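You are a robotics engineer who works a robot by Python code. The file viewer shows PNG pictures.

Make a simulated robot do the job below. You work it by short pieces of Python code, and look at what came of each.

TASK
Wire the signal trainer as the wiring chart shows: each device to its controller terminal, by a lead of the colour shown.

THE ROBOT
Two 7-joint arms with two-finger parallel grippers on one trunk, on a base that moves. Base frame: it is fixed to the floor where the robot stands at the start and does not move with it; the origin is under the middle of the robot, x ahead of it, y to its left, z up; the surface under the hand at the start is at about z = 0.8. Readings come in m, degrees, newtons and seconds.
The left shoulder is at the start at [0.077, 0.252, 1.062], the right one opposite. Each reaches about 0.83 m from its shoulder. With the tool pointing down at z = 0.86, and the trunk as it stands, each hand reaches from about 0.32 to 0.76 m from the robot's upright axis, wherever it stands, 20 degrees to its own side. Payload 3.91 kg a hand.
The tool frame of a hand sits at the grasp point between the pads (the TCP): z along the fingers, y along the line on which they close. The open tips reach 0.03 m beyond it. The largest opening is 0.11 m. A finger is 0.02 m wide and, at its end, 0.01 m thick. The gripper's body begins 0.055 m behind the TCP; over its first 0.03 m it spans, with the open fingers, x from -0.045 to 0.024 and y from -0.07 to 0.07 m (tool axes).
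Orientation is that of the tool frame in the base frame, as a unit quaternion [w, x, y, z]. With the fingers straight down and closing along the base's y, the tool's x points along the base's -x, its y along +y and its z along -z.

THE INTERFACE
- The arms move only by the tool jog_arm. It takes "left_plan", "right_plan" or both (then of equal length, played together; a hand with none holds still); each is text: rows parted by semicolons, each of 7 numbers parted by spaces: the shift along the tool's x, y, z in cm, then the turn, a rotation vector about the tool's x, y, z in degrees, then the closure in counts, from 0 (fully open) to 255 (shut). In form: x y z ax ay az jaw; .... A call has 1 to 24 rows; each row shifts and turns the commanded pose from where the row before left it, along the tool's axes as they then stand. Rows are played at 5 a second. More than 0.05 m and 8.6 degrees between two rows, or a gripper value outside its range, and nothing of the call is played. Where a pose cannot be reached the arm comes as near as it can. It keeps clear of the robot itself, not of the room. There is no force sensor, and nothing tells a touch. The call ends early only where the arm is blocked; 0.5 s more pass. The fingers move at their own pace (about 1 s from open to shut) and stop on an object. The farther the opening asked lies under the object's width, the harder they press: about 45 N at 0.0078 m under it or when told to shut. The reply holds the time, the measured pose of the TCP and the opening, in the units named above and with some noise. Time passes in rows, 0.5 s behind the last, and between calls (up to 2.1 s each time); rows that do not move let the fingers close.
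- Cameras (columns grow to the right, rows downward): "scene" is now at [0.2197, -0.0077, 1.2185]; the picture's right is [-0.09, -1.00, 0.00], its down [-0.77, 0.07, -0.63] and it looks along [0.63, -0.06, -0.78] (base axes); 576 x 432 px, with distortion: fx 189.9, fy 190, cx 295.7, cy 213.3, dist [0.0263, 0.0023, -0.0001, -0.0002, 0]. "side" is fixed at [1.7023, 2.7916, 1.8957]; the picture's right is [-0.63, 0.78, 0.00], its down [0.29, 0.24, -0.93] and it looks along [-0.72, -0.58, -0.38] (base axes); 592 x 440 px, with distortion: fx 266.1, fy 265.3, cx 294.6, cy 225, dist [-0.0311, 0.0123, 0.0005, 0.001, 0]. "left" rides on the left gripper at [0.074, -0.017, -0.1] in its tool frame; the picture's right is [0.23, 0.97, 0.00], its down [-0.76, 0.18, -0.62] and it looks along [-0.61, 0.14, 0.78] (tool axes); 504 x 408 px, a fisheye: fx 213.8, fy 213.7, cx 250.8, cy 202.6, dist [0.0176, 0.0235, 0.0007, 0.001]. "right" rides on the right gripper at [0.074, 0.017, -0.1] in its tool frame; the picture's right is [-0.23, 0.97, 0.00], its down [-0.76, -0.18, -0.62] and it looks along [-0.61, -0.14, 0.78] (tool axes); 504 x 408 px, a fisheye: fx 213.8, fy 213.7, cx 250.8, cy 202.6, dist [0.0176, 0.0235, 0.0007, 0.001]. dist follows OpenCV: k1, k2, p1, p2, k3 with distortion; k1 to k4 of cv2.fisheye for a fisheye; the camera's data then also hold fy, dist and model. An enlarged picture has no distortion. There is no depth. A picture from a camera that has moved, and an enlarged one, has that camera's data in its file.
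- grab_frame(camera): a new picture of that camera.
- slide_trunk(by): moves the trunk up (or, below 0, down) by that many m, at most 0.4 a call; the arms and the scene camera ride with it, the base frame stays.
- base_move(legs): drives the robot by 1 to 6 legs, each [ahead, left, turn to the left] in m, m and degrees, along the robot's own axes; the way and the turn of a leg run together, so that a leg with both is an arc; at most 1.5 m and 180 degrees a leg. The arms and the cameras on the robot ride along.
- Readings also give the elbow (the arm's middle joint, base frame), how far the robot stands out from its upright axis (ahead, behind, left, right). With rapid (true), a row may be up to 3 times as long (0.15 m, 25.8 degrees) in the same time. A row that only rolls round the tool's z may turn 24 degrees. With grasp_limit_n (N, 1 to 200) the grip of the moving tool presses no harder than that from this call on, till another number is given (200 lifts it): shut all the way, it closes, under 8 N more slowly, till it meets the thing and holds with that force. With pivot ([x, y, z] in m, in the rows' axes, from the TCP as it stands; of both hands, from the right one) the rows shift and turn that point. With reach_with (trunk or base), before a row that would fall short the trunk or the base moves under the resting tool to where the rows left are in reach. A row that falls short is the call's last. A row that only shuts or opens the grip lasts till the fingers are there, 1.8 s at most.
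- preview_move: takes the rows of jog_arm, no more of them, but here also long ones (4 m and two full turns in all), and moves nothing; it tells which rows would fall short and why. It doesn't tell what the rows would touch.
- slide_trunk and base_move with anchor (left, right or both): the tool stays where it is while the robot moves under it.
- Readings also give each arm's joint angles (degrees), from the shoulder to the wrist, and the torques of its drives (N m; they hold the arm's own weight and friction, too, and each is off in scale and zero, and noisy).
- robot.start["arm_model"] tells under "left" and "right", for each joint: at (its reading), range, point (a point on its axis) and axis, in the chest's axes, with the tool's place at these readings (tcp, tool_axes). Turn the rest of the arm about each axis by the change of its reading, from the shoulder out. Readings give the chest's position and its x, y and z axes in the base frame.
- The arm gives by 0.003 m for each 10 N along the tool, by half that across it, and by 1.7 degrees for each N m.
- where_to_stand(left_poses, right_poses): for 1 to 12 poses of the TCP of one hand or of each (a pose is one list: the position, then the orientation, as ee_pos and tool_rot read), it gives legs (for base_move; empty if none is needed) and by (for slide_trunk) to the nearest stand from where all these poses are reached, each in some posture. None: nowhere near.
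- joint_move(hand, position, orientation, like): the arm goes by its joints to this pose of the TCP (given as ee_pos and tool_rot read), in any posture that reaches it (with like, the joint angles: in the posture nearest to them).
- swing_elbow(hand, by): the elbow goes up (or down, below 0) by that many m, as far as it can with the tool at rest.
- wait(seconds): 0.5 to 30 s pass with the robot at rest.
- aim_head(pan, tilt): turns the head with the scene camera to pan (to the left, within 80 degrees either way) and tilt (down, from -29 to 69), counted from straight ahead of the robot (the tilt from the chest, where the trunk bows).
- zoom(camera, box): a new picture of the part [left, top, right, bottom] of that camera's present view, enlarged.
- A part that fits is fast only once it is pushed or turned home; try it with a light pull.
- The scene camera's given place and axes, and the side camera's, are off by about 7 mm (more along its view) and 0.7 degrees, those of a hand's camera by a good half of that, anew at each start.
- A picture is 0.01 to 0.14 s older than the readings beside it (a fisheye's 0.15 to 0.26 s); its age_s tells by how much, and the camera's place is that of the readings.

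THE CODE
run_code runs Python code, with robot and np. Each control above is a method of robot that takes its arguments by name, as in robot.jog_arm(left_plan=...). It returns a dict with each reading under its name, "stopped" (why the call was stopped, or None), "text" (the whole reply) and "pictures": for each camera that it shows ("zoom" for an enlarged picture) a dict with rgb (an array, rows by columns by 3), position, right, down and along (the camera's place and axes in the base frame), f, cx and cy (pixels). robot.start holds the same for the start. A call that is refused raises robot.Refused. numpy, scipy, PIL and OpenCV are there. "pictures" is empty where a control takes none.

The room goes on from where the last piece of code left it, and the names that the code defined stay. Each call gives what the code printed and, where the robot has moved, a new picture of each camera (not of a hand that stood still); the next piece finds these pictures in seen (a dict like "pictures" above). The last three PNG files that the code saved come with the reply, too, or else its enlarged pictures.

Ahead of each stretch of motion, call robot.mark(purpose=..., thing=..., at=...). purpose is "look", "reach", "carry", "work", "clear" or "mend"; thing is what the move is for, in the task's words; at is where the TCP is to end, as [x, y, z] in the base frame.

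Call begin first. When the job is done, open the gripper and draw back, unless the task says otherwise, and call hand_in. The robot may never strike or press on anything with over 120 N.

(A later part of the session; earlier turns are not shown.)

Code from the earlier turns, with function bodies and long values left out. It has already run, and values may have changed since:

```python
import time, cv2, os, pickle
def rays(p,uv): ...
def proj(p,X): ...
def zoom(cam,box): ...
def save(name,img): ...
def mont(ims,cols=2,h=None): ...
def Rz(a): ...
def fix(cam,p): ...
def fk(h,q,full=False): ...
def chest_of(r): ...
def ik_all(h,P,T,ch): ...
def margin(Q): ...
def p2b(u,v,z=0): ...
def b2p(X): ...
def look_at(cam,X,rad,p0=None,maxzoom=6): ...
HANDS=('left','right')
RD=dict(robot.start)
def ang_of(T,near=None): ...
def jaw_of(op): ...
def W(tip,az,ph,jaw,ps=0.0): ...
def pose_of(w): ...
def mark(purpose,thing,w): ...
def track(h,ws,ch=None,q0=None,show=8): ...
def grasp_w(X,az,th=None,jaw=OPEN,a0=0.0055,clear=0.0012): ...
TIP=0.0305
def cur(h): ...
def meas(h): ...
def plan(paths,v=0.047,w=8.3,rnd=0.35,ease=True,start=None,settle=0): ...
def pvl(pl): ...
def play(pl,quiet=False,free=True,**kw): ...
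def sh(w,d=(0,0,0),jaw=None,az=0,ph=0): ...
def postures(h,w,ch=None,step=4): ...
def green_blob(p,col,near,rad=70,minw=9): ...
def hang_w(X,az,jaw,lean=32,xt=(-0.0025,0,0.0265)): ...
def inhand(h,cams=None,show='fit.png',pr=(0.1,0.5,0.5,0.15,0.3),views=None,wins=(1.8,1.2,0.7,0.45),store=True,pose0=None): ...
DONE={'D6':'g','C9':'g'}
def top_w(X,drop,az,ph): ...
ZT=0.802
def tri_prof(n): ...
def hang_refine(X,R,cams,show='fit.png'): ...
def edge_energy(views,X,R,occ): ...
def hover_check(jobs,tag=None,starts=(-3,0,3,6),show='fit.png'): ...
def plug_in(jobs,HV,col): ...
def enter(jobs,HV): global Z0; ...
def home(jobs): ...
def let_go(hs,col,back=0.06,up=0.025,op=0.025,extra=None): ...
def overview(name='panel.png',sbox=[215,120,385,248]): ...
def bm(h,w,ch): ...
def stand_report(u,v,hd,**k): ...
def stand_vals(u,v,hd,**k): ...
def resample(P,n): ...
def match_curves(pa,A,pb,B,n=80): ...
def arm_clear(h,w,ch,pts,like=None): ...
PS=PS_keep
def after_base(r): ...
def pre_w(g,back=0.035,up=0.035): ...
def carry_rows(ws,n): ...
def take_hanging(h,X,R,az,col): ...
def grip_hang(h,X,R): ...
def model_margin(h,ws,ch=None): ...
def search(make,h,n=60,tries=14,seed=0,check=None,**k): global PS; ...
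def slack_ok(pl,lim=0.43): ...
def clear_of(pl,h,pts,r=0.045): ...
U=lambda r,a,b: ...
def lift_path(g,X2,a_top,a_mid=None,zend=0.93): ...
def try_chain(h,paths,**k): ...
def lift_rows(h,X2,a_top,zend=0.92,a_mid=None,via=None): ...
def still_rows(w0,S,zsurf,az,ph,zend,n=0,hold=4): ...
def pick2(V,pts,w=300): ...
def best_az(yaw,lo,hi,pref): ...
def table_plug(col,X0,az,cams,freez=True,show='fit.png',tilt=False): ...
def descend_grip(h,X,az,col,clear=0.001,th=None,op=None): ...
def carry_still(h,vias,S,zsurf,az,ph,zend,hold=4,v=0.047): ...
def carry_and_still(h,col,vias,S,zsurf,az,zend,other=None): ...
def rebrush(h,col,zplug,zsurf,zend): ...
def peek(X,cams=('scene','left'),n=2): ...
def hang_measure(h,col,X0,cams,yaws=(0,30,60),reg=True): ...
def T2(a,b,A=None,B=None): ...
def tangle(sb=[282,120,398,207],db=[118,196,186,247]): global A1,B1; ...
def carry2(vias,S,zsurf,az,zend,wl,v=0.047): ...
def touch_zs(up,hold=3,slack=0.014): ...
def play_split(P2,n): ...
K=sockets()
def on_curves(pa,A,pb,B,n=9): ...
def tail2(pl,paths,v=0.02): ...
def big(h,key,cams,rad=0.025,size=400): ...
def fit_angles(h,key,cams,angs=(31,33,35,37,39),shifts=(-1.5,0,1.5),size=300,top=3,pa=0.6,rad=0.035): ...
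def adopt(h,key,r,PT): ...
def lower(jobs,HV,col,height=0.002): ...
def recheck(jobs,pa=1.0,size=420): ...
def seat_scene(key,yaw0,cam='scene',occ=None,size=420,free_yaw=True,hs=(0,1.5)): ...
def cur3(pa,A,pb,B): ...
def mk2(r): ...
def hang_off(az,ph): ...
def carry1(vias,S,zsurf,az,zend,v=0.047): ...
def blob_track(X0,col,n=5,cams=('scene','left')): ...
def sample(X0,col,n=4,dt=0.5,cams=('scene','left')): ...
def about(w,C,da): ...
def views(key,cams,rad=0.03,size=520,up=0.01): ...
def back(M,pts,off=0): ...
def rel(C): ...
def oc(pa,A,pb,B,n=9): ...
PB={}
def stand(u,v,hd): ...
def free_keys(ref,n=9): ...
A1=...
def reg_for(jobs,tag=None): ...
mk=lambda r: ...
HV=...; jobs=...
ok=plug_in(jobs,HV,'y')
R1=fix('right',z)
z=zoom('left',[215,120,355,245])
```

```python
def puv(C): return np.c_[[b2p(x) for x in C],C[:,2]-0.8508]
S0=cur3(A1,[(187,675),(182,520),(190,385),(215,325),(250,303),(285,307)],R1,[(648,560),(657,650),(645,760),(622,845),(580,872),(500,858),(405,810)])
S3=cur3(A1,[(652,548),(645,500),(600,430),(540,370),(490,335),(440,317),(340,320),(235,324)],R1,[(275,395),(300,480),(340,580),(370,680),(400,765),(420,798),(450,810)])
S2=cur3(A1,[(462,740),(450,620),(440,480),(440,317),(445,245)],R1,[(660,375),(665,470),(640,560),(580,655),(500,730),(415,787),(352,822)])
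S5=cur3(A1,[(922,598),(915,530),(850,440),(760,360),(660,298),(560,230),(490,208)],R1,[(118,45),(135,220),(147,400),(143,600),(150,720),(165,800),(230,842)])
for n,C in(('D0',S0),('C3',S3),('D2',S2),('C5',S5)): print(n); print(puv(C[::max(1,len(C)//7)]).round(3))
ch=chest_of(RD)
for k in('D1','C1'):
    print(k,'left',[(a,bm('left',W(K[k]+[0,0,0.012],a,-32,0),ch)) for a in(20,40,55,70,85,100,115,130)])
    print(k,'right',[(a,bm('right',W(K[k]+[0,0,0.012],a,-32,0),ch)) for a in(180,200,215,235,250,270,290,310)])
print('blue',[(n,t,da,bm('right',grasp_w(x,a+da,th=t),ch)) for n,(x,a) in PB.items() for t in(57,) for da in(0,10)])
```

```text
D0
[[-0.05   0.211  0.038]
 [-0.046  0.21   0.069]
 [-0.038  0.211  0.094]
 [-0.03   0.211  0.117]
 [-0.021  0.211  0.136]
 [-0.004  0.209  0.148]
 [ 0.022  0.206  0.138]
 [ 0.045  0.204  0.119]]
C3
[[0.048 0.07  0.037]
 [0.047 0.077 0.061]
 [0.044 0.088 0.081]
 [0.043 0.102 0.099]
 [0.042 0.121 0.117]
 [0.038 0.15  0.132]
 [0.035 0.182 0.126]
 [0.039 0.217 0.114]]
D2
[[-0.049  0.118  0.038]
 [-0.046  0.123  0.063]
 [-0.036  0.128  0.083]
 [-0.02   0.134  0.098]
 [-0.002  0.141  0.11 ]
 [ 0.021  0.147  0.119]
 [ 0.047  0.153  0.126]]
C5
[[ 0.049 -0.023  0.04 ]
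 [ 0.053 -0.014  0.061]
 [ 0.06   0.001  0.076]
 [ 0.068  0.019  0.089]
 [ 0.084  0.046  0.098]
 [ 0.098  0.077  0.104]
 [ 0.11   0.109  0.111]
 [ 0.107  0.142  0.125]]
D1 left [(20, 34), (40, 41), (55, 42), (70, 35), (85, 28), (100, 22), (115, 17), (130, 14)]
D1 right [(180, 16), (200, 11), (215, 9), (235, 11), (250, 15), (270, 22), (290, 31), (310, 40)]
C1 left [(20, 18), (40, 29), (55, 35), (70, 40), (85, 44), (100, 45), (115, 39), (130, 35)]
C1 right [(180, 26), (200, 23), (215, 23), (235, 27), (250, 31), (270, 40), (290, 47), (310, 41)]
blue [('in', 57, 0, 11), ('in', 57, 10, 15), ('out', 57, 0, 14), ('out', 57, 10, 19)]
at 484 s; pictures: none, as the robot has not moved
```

```python
XB,azB=PB['out']; azB=azB%360+3; th=58; jw=jaw_of(0.027); g=grasp_w(XB,azB,th=th,jaw=jw); pre=pre_w(g,0.025,0.04)
Hh=p2b(-0.02,0.335); Hh[2]=ZT; zend=0.925; wait_l=sh(hang_w(np.array([Hh[0],Hh[1],zend]),80,jaw_of(0.036)),0.09*(Rz(80)@np.array([1,0,0.]))); l0=cur('left'); print(Hh,wait_l,bm('left',wait_l,ch))
def mk(r):
    L=[sh(l0*0.67+wait_l*0.33,jaw=wait_l[6]),sh(l0*0.3+wait_l*0.7,jaw=wait_l[6]),wait_l]
    return {'right':[W([U(r,.62,.72),U(r,-.15,-.05),U(r,1.05,1.10)],U(r,270,295),U(r,-15,10),jw),W([U(r,.53,.62),U(r,-.34,-.28),U(r,0.96,1.02)],U(r,312,332),U(r,25,45),jw),pre],'left':L}
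pl=search(mk,'right',settle=2,n=60); track('right',pl['right']); print(pl['right'][::2].round(3))
```

```text
[0.7081 0.4475 0.802 ] [  0.7238   0.5361   0.9203  80.     -32.       0.     172.    ] 36
try 0 of 60 rows 20 margin 2
    [  0.69  -0.08   1.05 284.55   3.4    0.   192.  ]
    [  0.6   -0.3    0.97 313.67  31.46   0.   192.  ]
    [  0.51  -0.32   0.85 333.17  58.     0.   192.  ]
    ([125, 66, -63, 122, 107, -81, 0], [0.45, -0.24, 1.09], 22, 7)
    ([122, 63, -57, 111, 110, -99, -18], [0.47, -0.23, 1.08], 15, 13)
    ([129, 62, -64, 103, 109, -110, -35], [0.47, -0.23, 1.1], 4, 11)
    ([139, 63, -77, 100, 105, -115, -54], [0.46, -0.23, 1.13], 0, 10)
    ([144, 70, -84, 104, 96, -116, -73], [0.43, -0.25, 1.12], -1, 13)
    ([163, 84, -106, 114, 84, -110, -93], [0.35, -0.28, 1.1], 4, 20)
    ([146, 102, -92, 123, 69, -100, -115], [0.26, -0.29, 1.05], 15, 32)
    ([142, 123, -98, 133, 56, -77, -129], [0.15, -0.26, 1.01], 11, 19)
    ([139, 143, -110, 136, 44, -45, -142], [0.06, -0.19, 0.98], 3, 23)
    ([135, 146, -113, 134, 40, -34, -142], [0.04, -0.17, 1.0], 1, 0)
    ([135, 146, -113, 134, 40, -34, -142], [0.04, -0.17, 1.0], 1, 0)
[[  0.67    0.087   1.037 241.172 -32.645   0.766 192.   ]
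 [  0.674   0.039   1.042 253.447 -22.445   0.549 192.   ]
 [  0.679  -0.01    1.047 265.698 -12.265   0.333 192.   ]
 [  0.681  -0.061   1.048 277.863  -2.025   0.136 192.   ]
 [  0.668  -0.126   1.036 289.74    8.514   0.015 192.   ]
 [  0.639  -0.206   1.006 300.683  18.944   0.    192.   ]
 [  0.606  -0.28    0.971 311.389  29.73    0.    192.   ]
 [  0.565  -0.312   0.921 321.426  42.012   0.    192.   ]
 [  0.52   -0.322   0.865 330.822  54.802   0.    192.   ]
 [  0.508  -0.324   0.851 333.171  58.      0.    192.   ]]
at 484 s; pictures: scene, side
```

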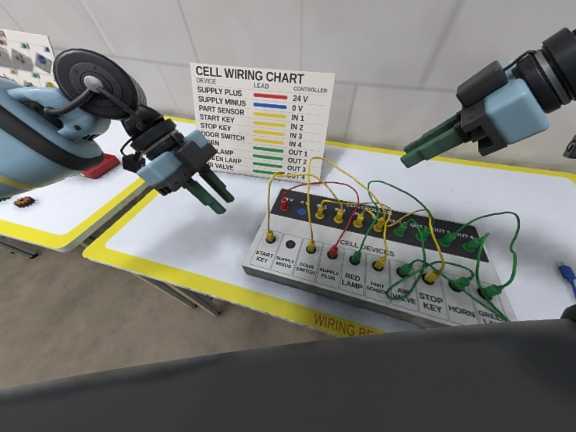

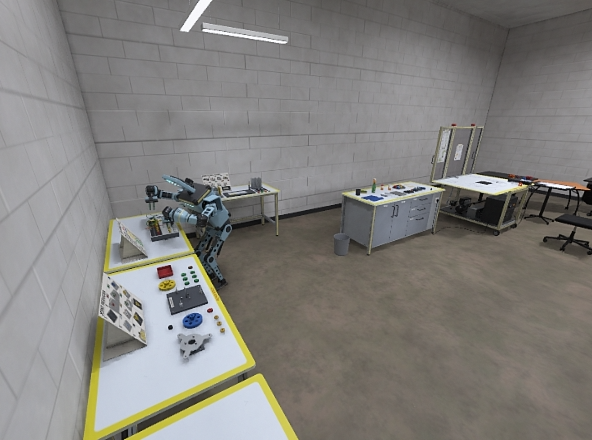

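```python
postures('right',g,step=3)
def mk(r):
    L=[sh(l0*0.67+wait_l*0.33,jaw=wait_l[6]),sh(l0*0.3+wait_l*0.7,jaw=wait_l[6]),wait_l]
    return {'right':[W([U(r,.58,.72),U(r,-.18,-.03),U(r,1.0,1.08)],U(r,262,305),U(r,-30,0),jw),W([U(r,.52,.64),U(r,-.34,-.24),U(r,0.92,1.0)],U(r,315,350),U(r,0,35),jw),pre],'left':L}
pl=search(mk,'right',settle=2,n=120,seed=2); track('right',pl['right']); print(pl['right'][::2].round(3))
```

```text
[134, 27, 121, 128, -32, -97, 41] [ 0.57 -0.12  1.11] 16
   [144, 32, 122, 128, -37, -90, 31] [ 0.55 -0.15  1.15] 16
   [155, 38, 122, 128, -41, -83, 23] [ 0.51 -0.17  1.19] 15
   [167, 43, 120, 128, -44, -76, 15] [ 0.46 -0.2   1.21] 3
   [-52, 44, 60, 128, 17, -27, -117] [ 0.08 -0.21  1.03] 13
   [-40, 39, 58, 128, 31, -31, -137] [ 0.07 -0.19  0.98] 16
   [-30, 33, 58, 128, 40, -38, -153] [ 0.07 -0.17  0.93] 16
   [-19, 28, 59, 128, 45, -45, -166] [ 0.08 -0.14  0.88] 6
   [17, 10, 69, 128, 45, -75, 161] [ 0.21 -0.05  0.75] 10
   [27, 7, 74, 128, 42, -82, 153] [ 0.26 -0.03  0.74] 16
   [37, 5, 79, 128, 38, -90, 144] [ 0.32 -0.01  0.74] 16
   [47, 3, 84, 128, 33, -96, 135] [ 0.37 -0.    0.75] 16
   [57, 3, 90, 128, 27, -102, 125] [0.43 0.   0.77] 13
   [68, 3, 95, 128, 20, -106, 115] [0.48 0.   0.8 ] 9
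   [78, 4, 100, 128, 12, -109, 104] [ 0.52 -0.    0.83] 6
   [88, 7, 106, 128, 3, -110, 92] [ 0.55 -0.01  0.88] 4
   [98, 10, 110, 128, -5, -110, 80] [ 0.58 -0.03  0.93] 4
   [108, 14, 114, 128, -14, -108, 68] [ 0.59 -0.05  0.98] 6
   [118, 18, 117, 128, -21, -105, 57] [ 0.59 -0.07  1.03] 9
   [127, 23, 120, 128, -28, -100, 47] [ 0.59 -0.1   1.08] 14
   [137, 29, 122, 128, 146, 95, -143] [ 0.57 -0.13  1.13] 16
   [148, 34, 122, 128, 141, 88, -151] [ 0.53 -0.15  1.17] 16
   [159, 40, 122, 128, 138, 81, -160] [ 0.49 -0.18  1.2 ] 11
   [-48, 42, 59, 128, -157, 28, 56] [ 0.07 -0.21  1.01] 6
   [-37, 37, 58, 128, -145, 33, 37] [ 0.06 -0.18  0.96] 16
   [-26, 31, 58, 128, -138, 40, 22] [ 0.07 -0.16  0.91] 16
   [-16, 26, 59, 128, -135, 48, 11] [ 0.09 -0.13  0.86] 16
   [-6, 21, 61, 128, -133, 56, 1] [ 0.11 -0.1   0.82] 16
   [4, 16, 64, 128, -133, 64, -8] [ 0.15 -0.08  0.79] 16
   [13, 12, 68, 128, -135, 72, -16] [ 0.2  -0.05  0.76] 16
   [23, 8, 72, 128, -137, 80, -24] [ 0.25 -0.03  0.74] 16
   [33, 5, 77, 128, -141, 87, -33] [ 0.3  -0.02  0.74] 16
   [43, 4, 82, 128, -145, 94, -42] [ 0.36 -0.    0.74] 16
   [54, 3, 88, 128, -151, 100, -51] [0.41 0.   0.76] 12
   [64, 3, 93, 128, -158, 105, -62] [0.46 0.01 0.79] 6
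   [121, 20, 118, 128, 156, 104, -126] [ 0.59 -0.08  1.05] 7
   [131, 25, 121, 128, 150, 99, -136] [ 0.58 -0.11  1.1 ] 14
   [-21, 140, -58, 128, -42, -81, 20] [ 0.49 -0.18  1.2 ] 6
   [-9, 135, -60, 128, -45, -73, 12] [ 0.45 -0.2   1.22] 12
   [4, 130, -64, 128, -47, -65, 4] [ 0.4  -0.22  1.23] 16
   [20, 126, -71, 128, -47, -57, -5] [ 0.34 -0.24  1.23] 16
   [38, 123, -79, 128, -46, -49, -15] [ 0.29 -0.25  1.23] 16
   [57, 122, -89, 128, -42, -41, -26] [ 0.23 -0.26  1.21] 16
   [76, 123, -99, 128, -35, -34, -40] [ 0.18 -0.25  1.18] 16
   [94, 126, -108, 128, -24, -28, -59] [ 0.14 -0.25  1.14] 16
   [110, 129, -115, 128, -7, -25, -83] [ 0.11 -0.24  1.1 ] 16
   [123, 134, -119, 128, 12, -26, -108] [ 0.08 -0.22  1.05] 12
   [136, 139, -121, 128, 27, -30, -131] [ 0.07 -0.2   1.  ] 7
   [-29, 144, -58, 128, 140, 86, -154] [ 0.52 -0.16  1.18] 3
   [-17, 138, -59, 128, 137, 78, -163] [ 0.48 -0.19  1.21] 8
   [31, 124, -76, 128, 134, 51, 169] [ 0.3  -0.25  1.23] 3
   [50, 123, -86, 128, 136, 44, 158] [ 0.25 -0.25  1.21] 14
   [70, 123, -96, 128, 142, 36, 145] [ 0.2  -0.26  1.19] 16
   [88, 125, -105, 128, 152, 30, 128] [ 0.15 -0.25  1.15] 12
   [136, 139, -121, 128, -153, 30, 49] [ 0.07 -0.2   1.  ] 7
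try 0 of 120 rows 21 margin 3
    [  0.67  -0.04   1.03 289.74 -23.43   0.   192.  ]
    [  0.63  -0.28   0.93 324.     5.57   0.   192.  ]
    [  0.51  -0.32   0.85 333.17  58.     0.   192.  ]
    ([124, 68, -64, 122, 107, -79, -2], [0.45, -0.25, 1.09], 21, 8)
    ([120, 68, -59, 112, 115, -90, -26], [0.45, -0.25, 1.08], 25, 14)
    ([122, 67, -62, 102, 119, -101, -48], [0.45, -0.25, 1.08], 14, 14)
    ([129, 69, -72, 96, 118, -109, -71], [0.44, -0.25, 1.1], 6, 13)
    ([137, 75, -85, 96, 109, -111, -95], [0.41, -0.27, 1.1], 4, 16)
    ([146, 85, -98, 99, 96, -106, -119], [0.35, -0.28, 1.09], 8, 14)
    ([154, 99, -105, 110, 81, -98, -133], [0.28, -0.29, 1.05], 16, 19)
    ([152, 117, -105, 125, 66, -85, -139], [0.19, -0.27, 1.0], 17, 15)
    ([146, 136, -108, 134, 53, -62, -146], [0.1, -0.21, 0.97], 10, 18)
    ([139, 147, -114, 134, 43, -36, -147], [0.04, -0.17, 0.98], 0, 12)
    ([139, 147, -114, 134, 43, -36, -147], [0.04, -0.17, 0.98], 0, 0)
    ([139, 147, -114, 134, 43, -36, -147], [0.04, -0.17, 0.98], 0, 0)
[[  0.669   0.089   1.035 242.147 -34.276   0.756 192.   ]
 [  0.67    0.045   1.033 258.325 -30.59    0.499 192.   ]
 [  0.671   0.001   1.03  274.476 -26.864   0.244 192.   ]
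 [  0.668  -0.057   1.018 289.961 -21.067   0.056 192.   ]
 [  0.656  -0.136   0.99  303.573 -11.722   0.    192.   ]
 [  0.641  -0.222   0.955 315.956  -0.754   0.    192.   ]
 [  0.613  -0.278   0.922 324.39   13.377   0.    192.   ]
 [  0.576  -0.299   0.895 328.177  29.462   0.    192.   ]
 [  0.537  -0.313   0.87  331.031  45.77    0.    192.   ]
 [  0.508  -0.324   0.851 333.171  58.      0.    192.   ]
 [  0.508  -0.324   0.851 333.171  58.      0.    192.   ]]
at 484 s; pictures: scene, side
```

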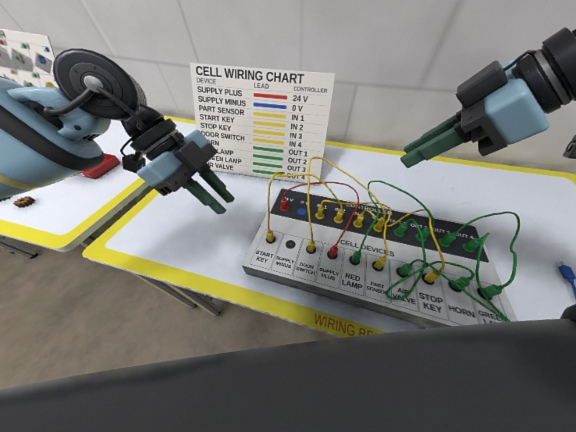

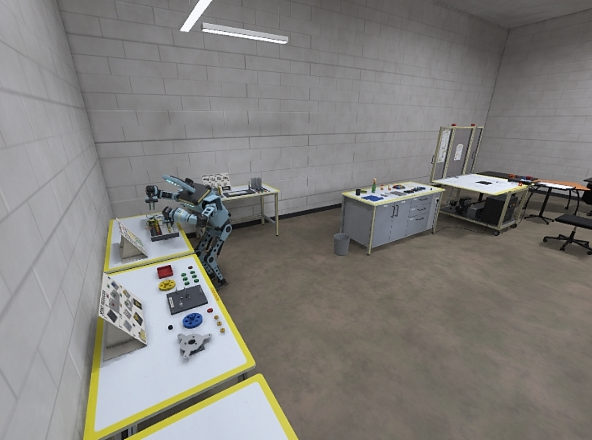

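```python
DROP=0.46; BACK=0.05; XI=PB['in'][0]; rng=np.random.default_rng(3); good=[]
PSk=PS; PS=np.radians(np.arange(-180,180,6.0)); C=[]
for i in range(120):
    r=rng; t_=U(r,52,58); g_=grasp_w(XB,azB+U(r,-3,8),th=t_,jaw=jw); pre_=pre_w(g_,0.018,0.035)
    P_=[W([U(r,.62,.74),U(r,-.16,-.03),U(r,1.04,1.09)],U(r,275,320),U(r,-30,5),jw),W([U(r,.58,.68),U(r,-.36,-.28),U(r,0.99,1.05)],U(r,320,355),U(r,5,45),jw),pre_]
    A=plan({'right':P_})['right']; C.append((model_margin('right',np.vstack([A[::2],g_]))-0.4*len(A),P_,g_,A))
PS=PSk; C.sort(key=lambda c:-c[0])
for sc,P_,g_,A in C[:6]:
    wt=top_w([0.55,-0.31,ZT+0.028],DROP,345,78); Lf=plan({'right':[sh(g_,[0,0,0.06],255),W([0.58,-0.33,1.03],340,68,255),wt,top_w([0.68,-0.30,0.96],DROP,350,78)]},start={'right':g_})['right']
    print('%.0f'%(sc+0.4*len(A)),len(A),g_[3:5].round(0),pvl({'right':np.vstack([A,g_])})[:110],'|',pvl({'right':np.vstack([A[1::2],g_,Lf[::2]])})[:160])
```

```text
4 19 [332.  54.] every row is in reach | every row is in reach
4 21 [336.  54.] every row is in reach | every row is in reach
4 21 [334.  54.] every row is in reach | every row is in reach
4 22 [331.  53.] every row is in reach | every row is in reach
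4 22 [339.  55.] every row is in reach | every row is in reach
3 21 [335.  58.] every row is in reach | every row is in reach
at 484 s; pictures: scene, side
```

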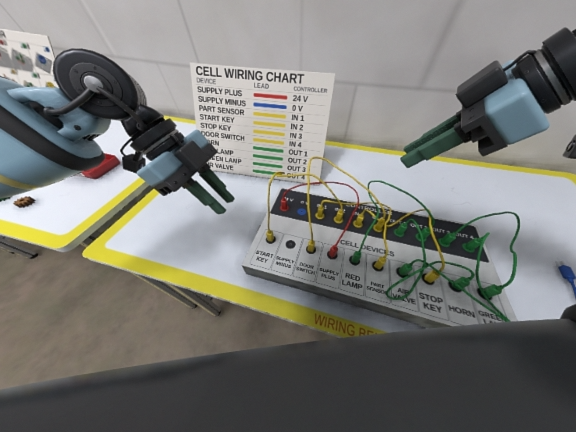

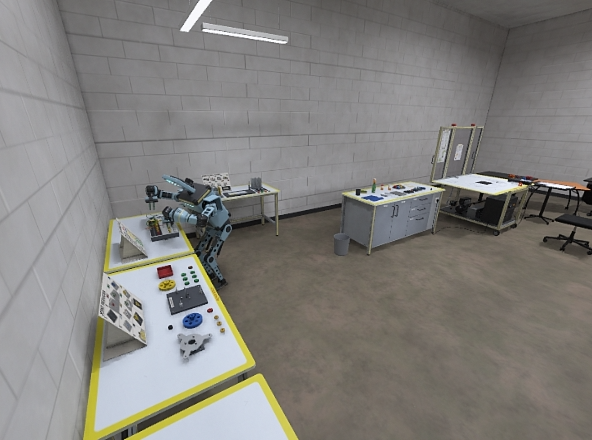

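```python
sc,P_,g,A=C[5]; th=g[4]; L=[sh(l0*0.67+wait_l*0.33,jaw=wait_l[6]),sh(l0*0.3+wait_l*0.7,jaw=wait_l[6]),wait_l]
pl=plan({'right':P_,'left':L},settle=2); t=pvl(pl); print(t,len(pl['right'])); print(pl['right'][::2,:5].round(3))
if 'every row' in t:
    mark('reach','plug of the blue lead',g); play(pl); print(RD['right_elbow'])
    X1,az1=table_plug('b',XB,azB-3,('right',),freez=False)
```

```text
every row is in reach 23
[[  0.673   0.088   1.037 241.735 -33.445]
 [  0.689   0.044   1.043 256.262 -26.441]
 [  0.706  -0.      1.049 270.769 -19.447]
 [  0.719  -0.045   1.054 285.074 -12.106]
 [  0.717  -0.093   1.052 298.413  -3.166]
 [  0.697  -0.143   1.045 310.524   7.363]
 [  0.666  -0.194   1.034 321.767  18.824]
 [  0.634  -0.246   1.019 332.719  30.557]
 [  0.59   -0.294   0.974 339.851  43.227]
 [  0.547  -0.314   0.901 337.583  51.717]
 [  0.514  -0.328   0.846 335.457  57.83 ]
 [  0.514  -0.328   0.846 335.457  57.83 ]]
right tip [ 0.5175 -0.326   0.8465] ang [335.24  57.9   -0.14] open 0.0275 q [136, 144, -115, 132, 42, -32, -146] elbow z 0.9991
left tip [0.7259 0.5355 0.9188] ang [ 80.12 -32.01  -0.11] open 0.0358 q [111, 52, -69, 91, -68, 88, 118] elbow z 1.0378
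t 488.8 chest [0.2568, 0.2965, 1.0818] base [0.1993, 0.2953, 2.2]
right miss mm [3.  1.8 0.7] deg [-0.21  0.07 -0.14] off [-3.2  0.6  1.2]
left miss mm [ 2.2 -0.6 -1.4] deg [ 0.12 -0.01 -0.11] off [-1.7  0.6  1.3]
[0.0455, -0.1806, 0.9991]
plug b [ 0.5261 -0.3333  0.8075] az 329.9 tilt [-0. -0.] score [0.91]
at 489 s; pictures: scene, right, left, side, fit.png
```

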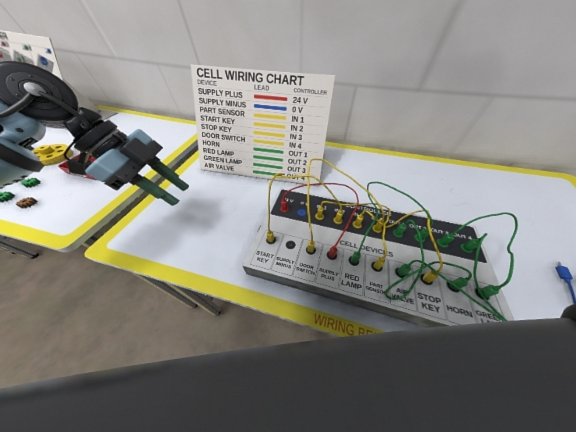

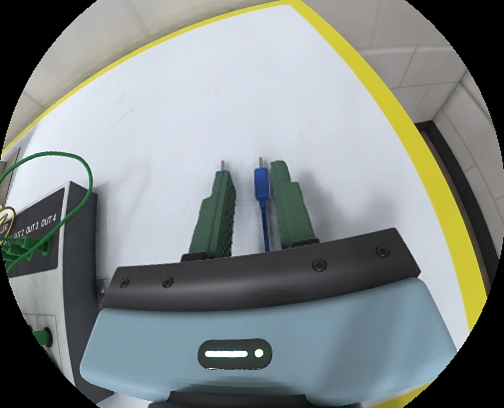

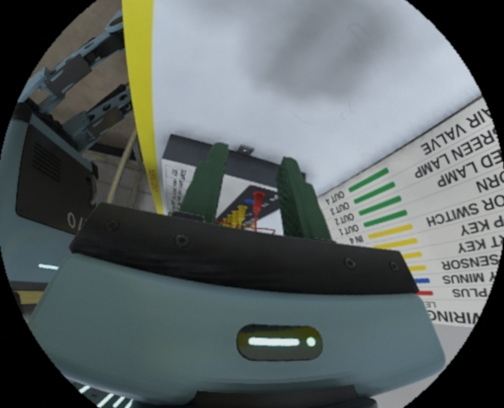

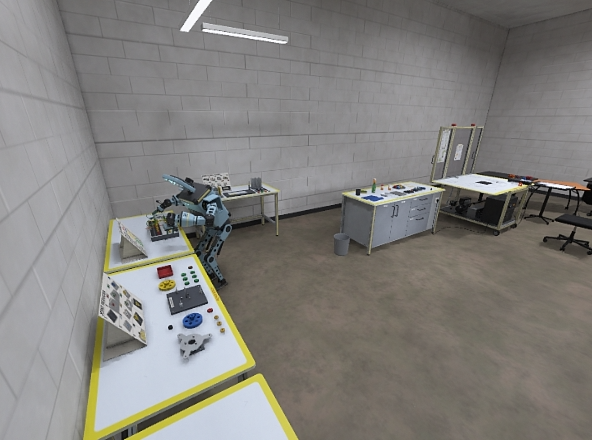

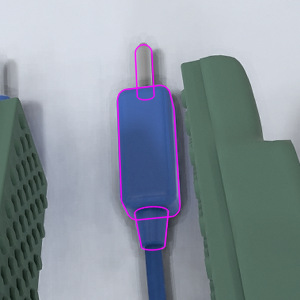

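```python
X,az=X1,az1; ok=descend_grip('right',X,az+2,'b',th=58,op=0.022,clear=0.0016)
if ok:
    inhand('right',cams=('right',)); g=cur('right')
    for at in(340,350):
        rows=lift_rows('right',(0.548,-0.305),at,zend=0.90,via=W([0.585,-0.335,1.03],338,68,255)); rows[:,6]=255; print(at,len(rows),pvl({'right':rows})[:150],model_margin('right',rows))
```

```text
miss [0.1 1.  1.6] q [ 137.  140. -121.  129.   28.  -32. -131.] elbow [0.0674, -0.1973, 0.9887]
grip right 0.0116 plug in tool [-7.2  0.  29. ] angle 32.2
in hand right [-7.12 -0.28 29.07] angle 33.4 change [ 0.14  0.04 -0.28  1.23 -0.58] [[70, 12, 39]] err 0.12
340 21 every row is in reach 8.679740846283948
350 21 every row is in reach 2.3979416234413407
at 491 s; pictures: scene, right, side, fit.png
```

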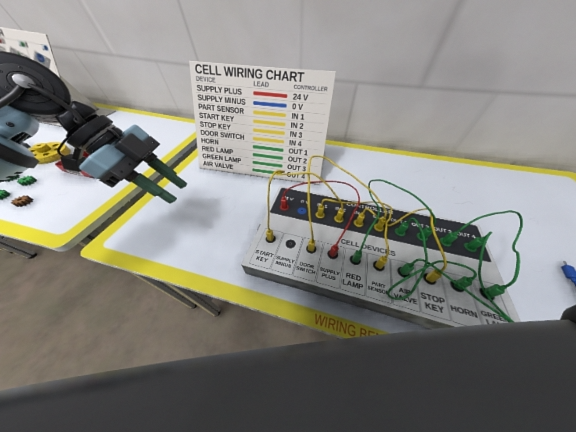

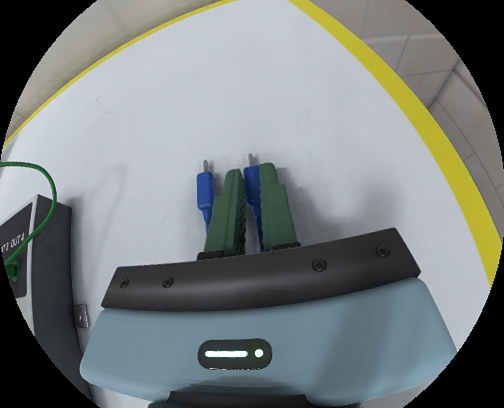

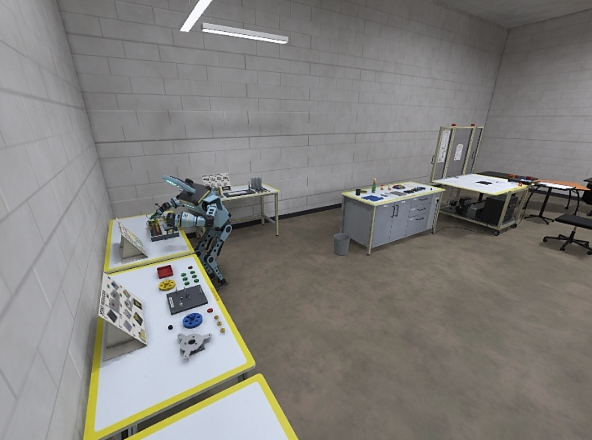

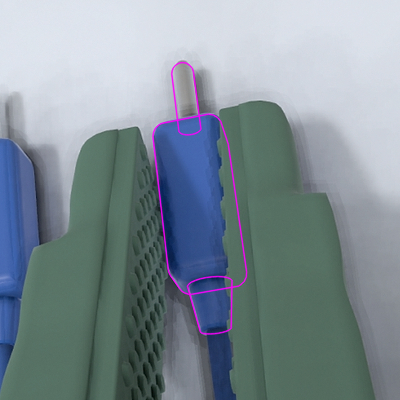

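```python
def T_(u,v,z,a): return top_w(np.r_[p2b(u,v)[:2],z],DROP,a,78)
liftp=[sh(g,[0.005,-0.003,0.06],255),W([0.61,-0.345,1.03],336,68,255),top_w([0.59,-0.31,ZT+0.01],DROP,338,78),top_w([0.70,-0.28,0.90],DROP,340,78)]
A=plan({'right':liftp},v=0.036,settle=1)['right']; A[:,6]=255; print(len(A),pvl({'right':A})[:150],model_margin('right',A)); track('right',A)
for k,(a1,a2,a3,a4) in enumerate([(355,378,398,412),(360,385,402,418),(352,372,392,408)]):
    B=plan({'right':[T_(0.235,-0.12,0.93,a1),T_(0.225,0.13,0.955,a2),T_(0.13,0.32,0.95,a3),T_(-0.02,0.335,0.83,a4),T_(-0.02,0.335,0.925,a4)]},start={'right':A[-1]})['right']
    print(k,len(B),pvl({'right':np.vstack([A[::2],B])})[:200],model_margin('right',np.vstack([A,B])))
```

```text
19 every row is in reach 8.150177201614781
    ([132, 138, -116, 130, 28, -32, -127], [0.07, -0.21, 1.01], 9, 7)
    ([122, 135, -101, 132, 38, -34, -126], [0.08, -0.22, 1.06], 11, 9)
    ([123, 132, -90, 130, 48, -37, -132], [0.09, -0.23, 1.06], 13, 7)
    ([122, 128, -79, 127, 57, -40, -136], [0.11, -0.24, 1.07], 16, 8)
    ([117, 124, -65, 124, 65, -44, -139], [0.13, -0.25, 1.09], 19, 9)
    ([120, 117, -55, 119, 70, -54, -145], [0.16, -0.27, 1.08], 24, 9)
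    ([116, 108, -40, 112, 71, -63, -149], [0.21, -0.28, 1.09], 23, 12)
    ([114, 87, -22, 102, 61, -81, -156], [0.33, -0.29, 1.09], 15, 21)
    ([131, 69, -30, 90, 49, -88, -163], [0.42, -0.26, 1.11], 8, 14)
    ([136, 67, -34, 86, 48, -87, -164], [0.43, -0.25, 1.12], 8, 0)
    ([136, 67, -34, 86, 48, -87, -164], [0.43, -0.25, 1.12], 8, 0)
0 22 every row is in reach 8.150177201614781
1 22 every row is in reach 5.256268198798864
2 22 right hand would fall short: row 23, 24 (row 23: the arm would meet the robot's body; short by 0.004 m and 0.0 degrees; the last pose is in reach with the trunk moved by 0.05 m; with reach_with the ro 8.150177201614781
at 491 s; pictures: scene, side
```

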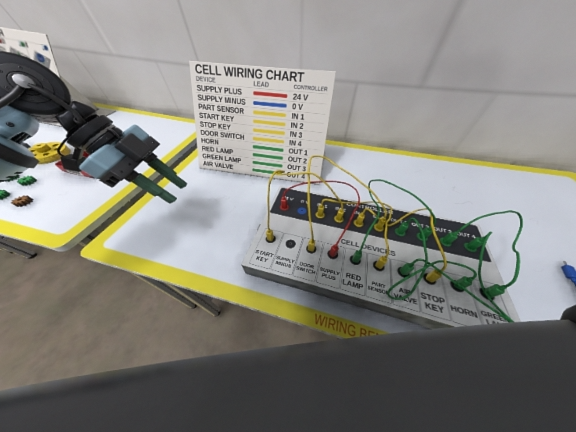

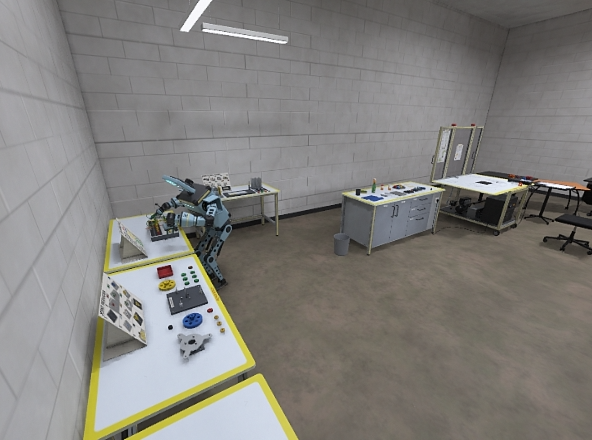

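```python
rows=lift_rows('right',(0.548,-0.305),340,zend=0.89,via=W([0.585,-0.335,1.03],338,68,255)); rows[:,6]=255
mark('carry','blue lead',rows[-1]); play({'right':rows})
ps=robot.grab_frame(camera='side')['pictures']['side']; m=meas('right'); Xe=m[:3]+hang_off(m[3],78)-[0,0,DROP]
pa=look_at('side',Xe+[0,0,0.2],0.3,ps); pb=look_at('side',Xe,0.08,ps); save('a.png',mont([pa['rgb'],pb['rgb']])); print(Xe,proj(pb,Xe))
```

```text
right tip [ 0.5914 -0.3208  1.3486] ang [340.18  77.88   0.14] open 0.0116 q [89, 122, -12, 100, 94, -58, -158] elbow z 1.1791
t 495.2 chest [0.2587, 0.2961, 1.0712] base [0.1993, 0.2953, 2.2]
right miss mm [-3.5  1.3 -1.4] deg [ 0.18 -0.12  0.14] off [ 0.2 -1.6  0.8]
[ 0.5444 -0.3038  0.8886] [[295.0613 221.8335]]
at 498 s; pictures: scene, right, side, a.png
```

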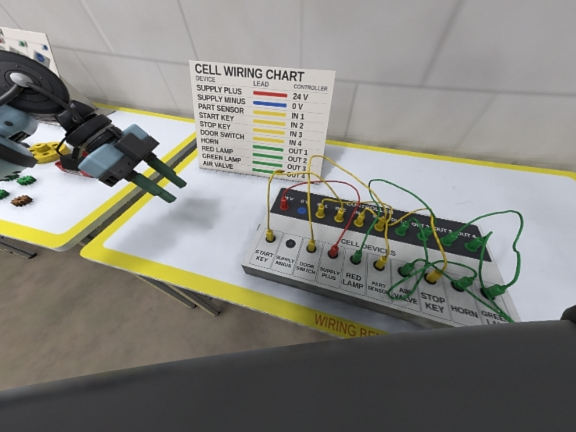

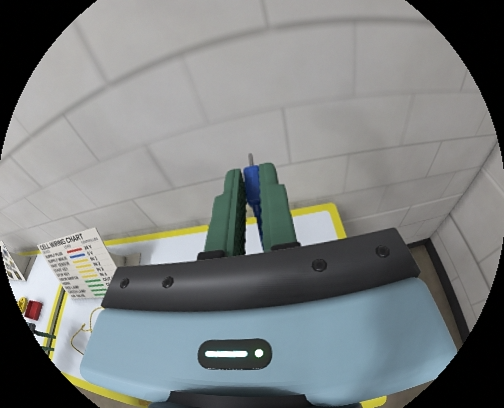

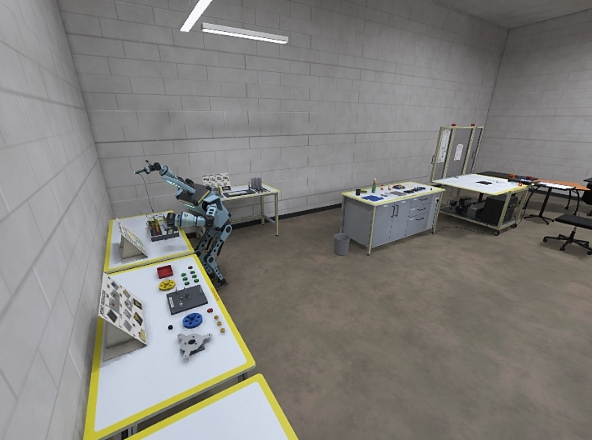

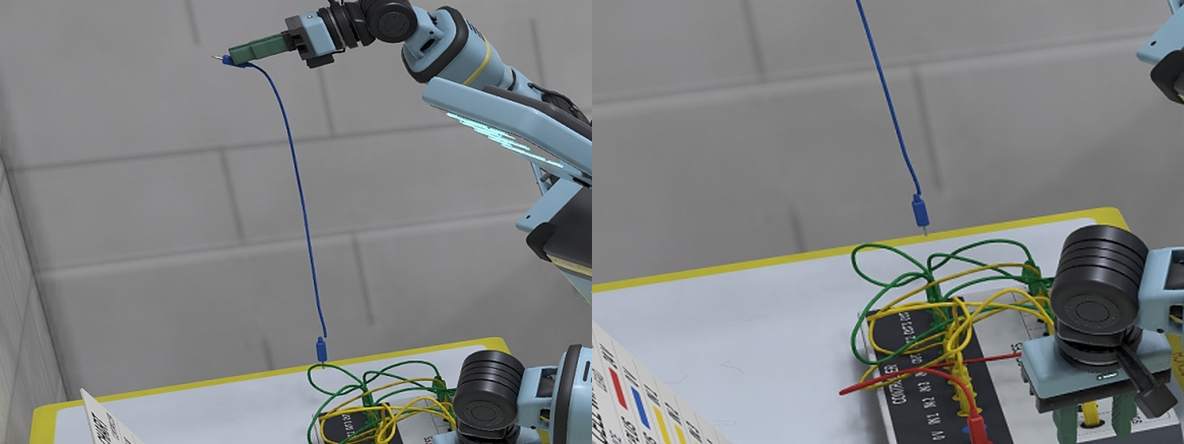

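```python
BACK=0.06; Xe=m[:3]+hang_off(m[3],78)-[0,0,DROP]; out=[]
for i in range(6):
    p=look_at('side',Xe,0.08,ps); k=1e3*np.linalg.norm(Xe-p['position'])/p['f']; cb=green_blob(p,'b',proj(p,Xe)[0],rad=70/k,minw=max(5,int(8.5/k)))
    if cb is None: continue
    r_=rays(p,cb)[0]; s=((Xe-p['position'])[:2]@r_[:2])/(r_[:2]@r_[:2]); out.append(p['position']+s*r_)
out=np.array(out); print(out.round(4),'drop',m[2]-out[:,2].mean())
DROP=float(m[2]-out[:,2].mean())
def carry_b(a0,a1,a2,a3,a4):
    vias=[T_(0.17,-0.36,0.915,a0),T_(0.245,-0.12,0.935,a1),T_(0.235,0.14,0.955,a2),T_(0.15,0.335,0.95,a3),T_(0.0,0.34,0.89,a4)]
    return carry1(vias,Hh,ZT,a4,zend)
for aa in [(343,355,378,400,416),(345,358,382,404,420),(338,350,376,402,424)]:
    P2,nA=carry_b(*aa); t=pvl(P2); t2=pvl({'right':P2['right'][:nA+3]}); print(aa,len(P2['right']),nA,t[:150],'|',t2[:100])
pp=P2['right'][:nA,:3]+np.array([hang_off(w[3],78) for w in P2['right'][:nA]])-[0,0,DROP+0.028]; print(np.c_[[b2p(x) for x in pp],pp[:,2]-0.8508].round(3)[::2])
```

```text
[[ 0.5116 -0.2914  0.8938]
 [ 0.5238 -0.2962  0.8947]
 [ 0.5666 -0.312   0.8898]
 [ 0.5476 -0.3051  0.888 ]
 [ 0.5117 -0.2914  0.8933]
 [ 0.5257 -0.2969  0.8936]] drop 0.45643559677508716
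(343, 355, 378, 400, 416) 51 30 right hand would fall short: row 8, 9, 10, 11, 12, 13, 14, 15, 16, 17, 18, 19, 20, 21, 22, 23, 24 (row 8: joint 2 at its end (1 is at the shoulder); s | right hand would fall short: row 11, 12, 13, 14, 15, 16, 17, 18, 19, 20, 21, 22, 23, 24 (row 11: joi
(345, 358, 382, 404, 420) 51 30 right hand would fall short: row 8, 9, 10, 11, 12, 13, 14, 15, 16, 17, 18, 19, 20, 21, 22, 23, 24 (row 8: joint 2 at its end (1 is at the shoulder); s | right hand would fall short: row 12, 13, 14, 15, 16, 17, 18, 19, 20, 21, 22, 23, 24 (row 12: joint 2
(338, 350, 376, 402, 424) 51 30 right hand would fall short: row 8, 9, 10, 11, 12, 13, 14, 15, 16, 17, 18, 19, 20, 21, 22, 23, 24 (row 8: joint 2 at its end (1 is at the shoulder); s | right hand would fall short: row 11, 12, 13, 14, 15, 16, 17, 18, 19, 20, 21, 22, 23, 24 (row 11: joi
[[ 0.068 -0.426  0.014]
 [ 0.094 -0.409  0.02 ]
 [ 0.142 -0.372  0.03 ]
 [ 0.186 -0.299  0.041]
 [ 0.214 -0.216  0.048]
 [ 0.232 -0.131  0.055]
 [ 0.239 -0.046  0.062]
 [ 0.237  0.038  0.068]
 [ 0.226  0.121  0.073]
 [ 0.205  0.201  0.074]
 [ 0.171  0.275  0.071]
 [ 0.114  0.328  0.056]
 [ 0.042  0.338  0.027]
 [-0.005  0.338 -0.003]
 [-0.018  0.335 -0.03 ]]
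at 504 s; pictures: scene, side, 2232_zoom.png, 2233_zoom.png, 2234_zoom.png
```

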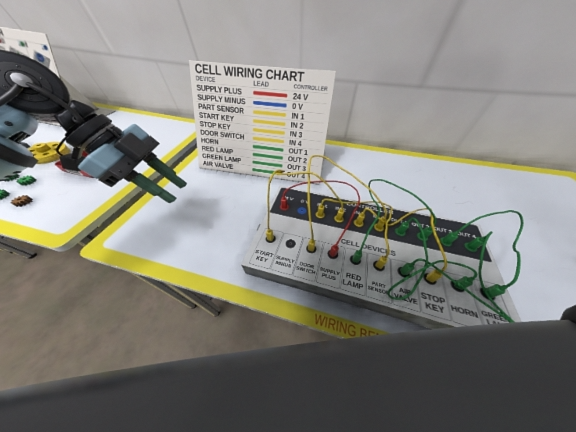

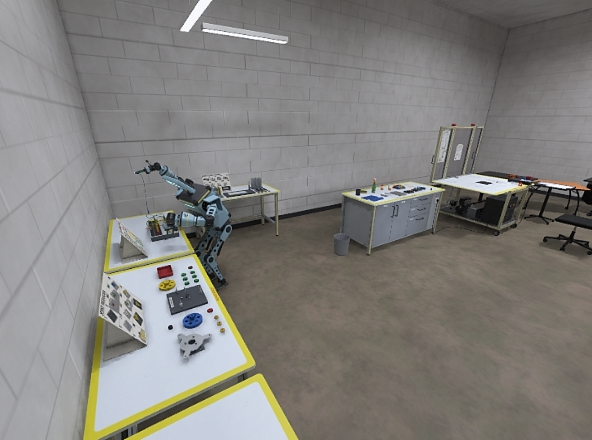

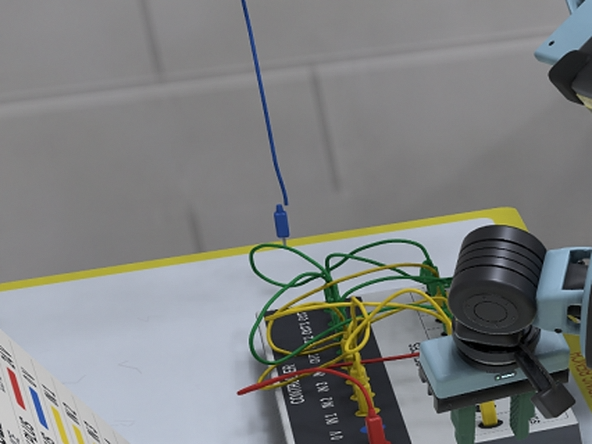

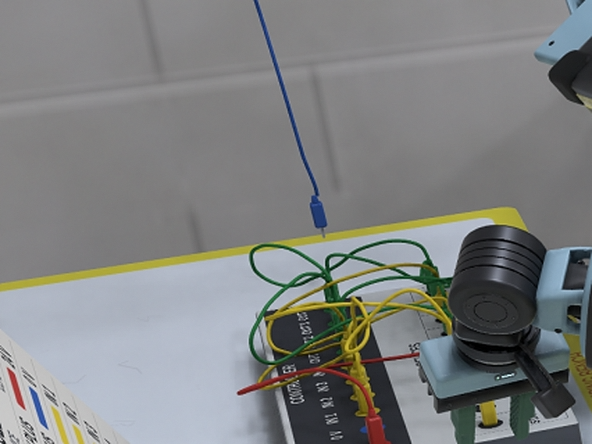

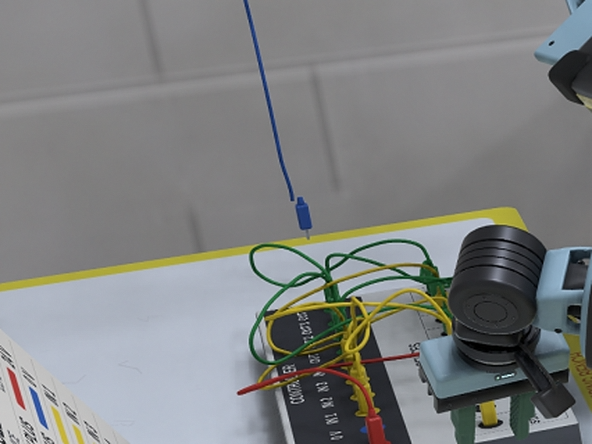

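```python
q0=np.array(RD['right_joint angles']); print(q0,RD['right_elbow'])
rng=np.random.default_rng(0); okl=[]
for i in range(24):
    v1=top_w([U(rng,.58,.70),U(rng,-.40,-.28),U(rng,.845,.90)],DROP,U(rng,325,355),U(rng,62,84))
    Pp=plan({'right':[v1,T_(0.22,-0.33,0.90,343),T_(0.245,-0.12,0.935,355),T_(0.235,0.14,0.955,378),T_(0.15,0.335,0.95,400),T_(0.0,0.34,0.89,416)]}); t=pvl(Pp)
    print(v1[:5].round(2),t[:70] if 'every' in t else t[:45]+t[t.find('('):][:60])
```

```text
[  89.2  121.9  -11.9  100.2   94.2  -58.4 -158. ] [0.1648, -0.2439, 1.1791]
[  0.71  -0.4    1.3  325.5   79.89] right hand would fall short: row 14, 15, 16, (row 14: joint 2 at its end (1 is at the shoulder); short by
[  0.75  -0.35   1.34 341.31  82.57] right hand would fall short: row 13, 14, 15, (row 13: joint 2 at its end (1 is at the shoulder); short by
[  0.73  -0.43   1.35 326.01  78.05] right hand would fall short: row 15, 16, 17, (row 15: joint 2 at its end (1 is at the shoulder); short by
[  0.66  -0.32   1.33 333.99  71.3 ] right hand would fall short: row 13, 14, 15, (row 13: joint 2 at its end (1 is at the shoulder); short by
[  0.64  -0.4    1.34 344.42  75.54] right hand would fall short: row 14, 15, 16, (row 14: joint 2 at its end (1 is at the shoulder); short by
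[  0.68  -0.3    1.36 345.57  76.31] right hand would fall short: row 13, 14, 15, (row 13: joint 2 at its end (1 is at the shoulder); short by
[  0.72  -0.37   1.31 346.64  73.56] right hand would fall short: row 13, 14, 15, (row 13: joint 2 at its end (1 is at the shoulder); short by
[  0.68  -0.35   1.35 353.02  69.87] right hand would fall short: row 2, 14, 15, 1(row 2: joint 7 at its end (1 is at the shoulder); short by 
[  0.7   -0.39   1.33 335.14  70.62] right hand would fall short: row 13, 14, 15, (row 13: joint 2 at its end (1 is at the shoulder); short by
[  0.74  -0.4    1.34 327.52  80.32] right hand would fall short: row 14, 15, 16, (row 14: joint 2 at its end (1 is at the shoulder); short by
[  0.72  -0.4    1.35 326.76  69.39] right hand would fall short: row 14, 15, 16, (row 14: joint 2 at its end (1 is at the shoulder); short by
[  0.65  -0.37   1.35 331.92  63.14] right hand would fall short: row 13, 14, 15, (row 13: joint 2 at its end (1 is at the shoulder); short by
[  0.69  -0.39   1.31 342.41  68.57] right hand would fall short: row 14, 15, 16, (row 14: joint 2 at its end (1 is at the shoulder); short by
[  0.72  -0.4    1.35 335.95  64.32] right hand would fall short: row 14, 15, 16, (row 14: joint 2 at its end (1 is at the shoulder); short by
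[  0.72  -0.3    1.33 353.64  73.  ] right hand would fall short: row 13, 14, 15, (row 13: joint 2 at its end (1 is at the shoulder); short by
[  0.69  -0.33   1.36 353.47  72.12] right hand would fall short: row 14, 15, 16, (row 14: joint 2 at its end (1 is at the shoulder); short by
[  0.73  -0.35   1.33 348.57  71.12] right hand would fall short: row 13, 14, 15, (row 13: joint 2 at its end (1 is at the shoulder); short by
[  0.72  -0.35   1.35 328.45  78.04] right hand would fall short: row 14, 15, 16, (row 14: joint 2 at its end (1 is at the shoulder); short by
[  0.75  -0.29   1.3  350.91  83.59] right hand would fall short: row 13, 14, 15, (row 13: joint 2 at its end (1 is at the shoulder); short by
[  0.75  -0.39   1.35 351.7   80.09] right hand would fall short: row 3, 4, 14, 15(row 3: joint 7 at its end (1 is at the shoulder); short by 
[  0.7   -0.38   1.35 352.71  67.85] right hand would fall short: row 3, 4, 13, 14(row 3: joint 7 at its end (1 is at the shoulder); short by 
[  0.69  -0.38   1.35 326.22  78.1 ] right hand would fall short: row 13, 14, 15, (row 13: joint 2 at its end (1 is at the shoulder); short by
[  0.7   -0.43   1.34 325.48  78.67] right hand would fall short: row 14, 15, 16, (row 14: joint 2 at its end (1 is at the shoulder); short by
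[  0.7   -0.3    1.31 350.24  63.47] right hand would fall short: row 14, 15, 16, (row 14: joint 2 at its end (1 is at the shoulder); short by
at 513 s; pictures: scene, side
```

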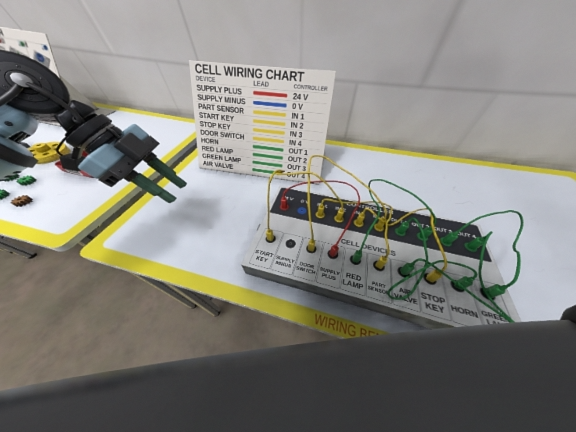

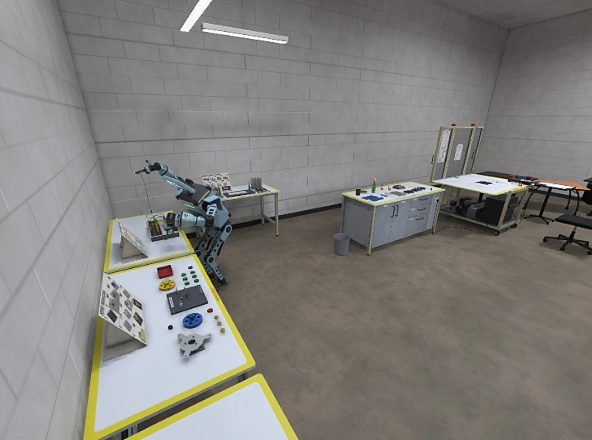

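```python
ch=chest_of(RD)
def fkw(q):
    P,T=fk('right',q); P=ch[0]+ch[1]@P; T=ch[1]@T; return np.r_[P+TIP*T[:,2],ang_of(T,340)]
print(fkw(q0).round(3),meas('right').round(3))
for tgt in [T_(0.22,-0.33,0.91,340),T_(0.24,-0.22,0.92,348)]:
    Q,E=ik_all('right',*pose_of(tgt),ch); ok=np.nonzero((margin(Q)>10)&(Q[:,1]<80)&(Q[:,0]>100)&(Q[:,5]<0)&(Q[:,2]<20))[0]; print('target',tgt.round(3))
    for i in ok[::max(1,len(ok)//4)]:
        Wp=np.array([fkw(q0+(Q[i]-q0)*s) for s in np.linspace(0,1,11)]); hp=Wp[:,:3]+np.array([hang_off(w[3],78) for w in Wp])-[0,0,DROP+0.028]
        print(Q[i].round().astype(int).tolist(),E[i].round(2),int(margin(Q[i:i+1])[0]),'pin min z %.3f'%hp[:,2].min(),'mid',hp[5].round(3),Wp[5,3:].round(0),'dev %.3f'%np.linalg.norm(hp[5]-(hp[0]+hp[-1])/2))
```

```text
[  0.592  -0.322   1.347 340.264  77.832   0.075] [  0.591  -0.321   1.349 340.179  77.88    0.143 255.   ]
target [  0.77   -0.28    1.366 340.     78.      0.    255.   ]
[159, 69, -69, 84, 57, -78, -156] [ 0.4  -0.25  1.15] 10 pin min z 0.780 mid [ 0.621 -0.361  0.78 ] [340.  74.  12.] dev 0.122
[153, 68, -60, 84, 54, -80, -157] [ 0.41 -0.25  1.15] 14 pin min z 0.789 mid [ 0.618 -0.36   0.789] [340.  75.  10.] dev 0.116
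[147, 67, -52, 84, 52, -82, -159] [ 0.43 -0.25  1.14] 13 pin min z 0.797 mid [ 0.616 -0.359  0.797] [339.  75.   9.] dev 0.109
[142, 65, -45, 84, 49, -84, -161] [ 0.44 -0.24  1.14] 11 pin min z 0.804 mid [ 0.615 -0.358  0.804] [339.  76.   8.] dev 0.104
[129, 26, 17, 84, -2, -102, 160] [ 0.58 -0.1   1.12] 12 pin min z 0.863 mid [ 0.709 -0.411  0.89 ] [515. -91.   5.] dev 0.156
[130, 24, 19, 84, -5, -102, 157] [ 0.58 -0.09  1.13] 12 pin min z 0.863 mid [ 0.704 -0.415  0.897] [514. -93.   5.] dev 0.158
target [  0.828  -0.175   1.376 348.     78.      0.    255.   ]
[158, 59, -72, 82, 58, -75, -150] [ 0.45 -0.22  1.18] 11 pin min z 0.772 mid [ 0.664 -0.33   0.772] [344.  73.  15.] dev 0.144
[149, 57, -58, 82, 53, -80, -153] [ 0.47 -0.21  1.17] 19 pin min z 0.783 mid [ 0.658 -0.331  0.783] [344.  74.  13.] dev 0.137
[142, 54, -46, 82, 48, -84, -156] [ 0.49 -0.21  1.15] 15 pin min z 0.793 mid [ 0.656 -0.331  0.793] [343.  75.  10.] dev 0.130
[137, 50, -36, 82, 42, -88, -160] [ 0.51 -0.19  1.14] 11 pin min z 0.803 mid [ 0.655 -0.33   0.803] [343.  76.   8.] dev 0.123
[130, 11, 19, 82, -10, -100, 159] [ 0.6  -0.02  1.13] 13 pin min z 0.863 mid [ 0.748 -0.388  0.89 ] [518. -93.   3.] dev 0.183
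at 513 s; pictures: none, as the robot has not moved
```

```python
rng=np.random.default_rng(1); res=[]; PSk=PS; PS=np.radians(np.arange(-180,180,3.0))
for i in range(150):
    tgt=top_w([U(rng,.57,.72),U(rng,-.36,-.26),U(rng,.90,.99)],DROP,U(rng,328,348),U(rng,70,82))
    Q,E=ik_all('right',*pose_of(tgt),ch); ok=np.nonzero((margin(Q)>9)&(Q[:,1]<74)&(Q[:,0]>105)&(Q[:,5]<0)&(Q[:,2]<0)&(Q[:,6]<0))[0]
    if not len(ok): continue
    j=ok[np.argmin(np.abs(Q[ok]-q0).max(1))]; Wp=np.array([fkw(q0+(Q[j]-q0)*s) for s in np.linspace(0,1,9)])
    sink=min(Wp[0,2],Wp[-1,2])-Wp[:,2].min(); dev=np.linalg.norm(Wp[4,:3]-(Wp[0,:3]+Wp[-1,:3])/2); res.append((sink+0.5*dev,sink,dev,tgt,Q[j],Wp))
PS=PSk; res.sort(key=lambda r:r[0])
for sc,sink,dev,tgt,q,Wp in res[:6]: print('sink %.3f dev %.3f'%(sink,dev),tgt[:5].round(3),q.round().astype(int).tolist(),int(margin(q[None])[0]))
print(res[0][5].round(3))
```

```text
sink 0.038 dev 0.075 [  0.681  -0.293   1.375 339.233  79.334] [139, 72, -32, 94, 52, -94, -163] 9
sink 0.042 dev 0.089 [  0.691  -0.295   1.391 338.08   81.163] [146, 71, -41, 91, 51, -90, -162] 10
sink 0.048 dev 0.081 [  0.634  -0.302   1.371 335.503  73.801] [149, 73, -38, 94, 53, -104, -163] 9
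sink 0.043 dev 0.092 [  0.731  -0.335   1.381 331.213  81.639] [140, 68, -39, 84, 41, -85, -162] 9
sink 0.048 dev 0.085 [  0.696  -0.297   1.369 336.485  76.419] [141, 69, -36, 91, 49, -96, -162] 10
sink 0.048 dev 0.088 [  0.673  -0.276   1.38  344.981  77.268] [151, 74, -45, 92, 62, -93, -163] 9
[[  0.592  -0.322   1.347 340.264  77.832   0.075]
 [  0.594  -0.343   1.332 339.527  77.63    1.726]
 [  0.602  -0.357   1.319 339.184  77.336   2.957]
 [  0.615  -0.362   1.311 339.148  77.069   3.705]
 [  0.63   -0.361   1.309 339.31   76.934   3.933]
 [  0.647  -0.352   1.314 339.543  77.021   3.632]
 [  0.662  -0.338   1.328 339.707  77.405   2.83 ]
 [  0.674  -0.318   1.348 339.653  78.155   1.587]
 [  0.681  -0.293   1.375 339.235  79.33    0.004]]
at 513 s; pictures: none, as the robot has not moved
```

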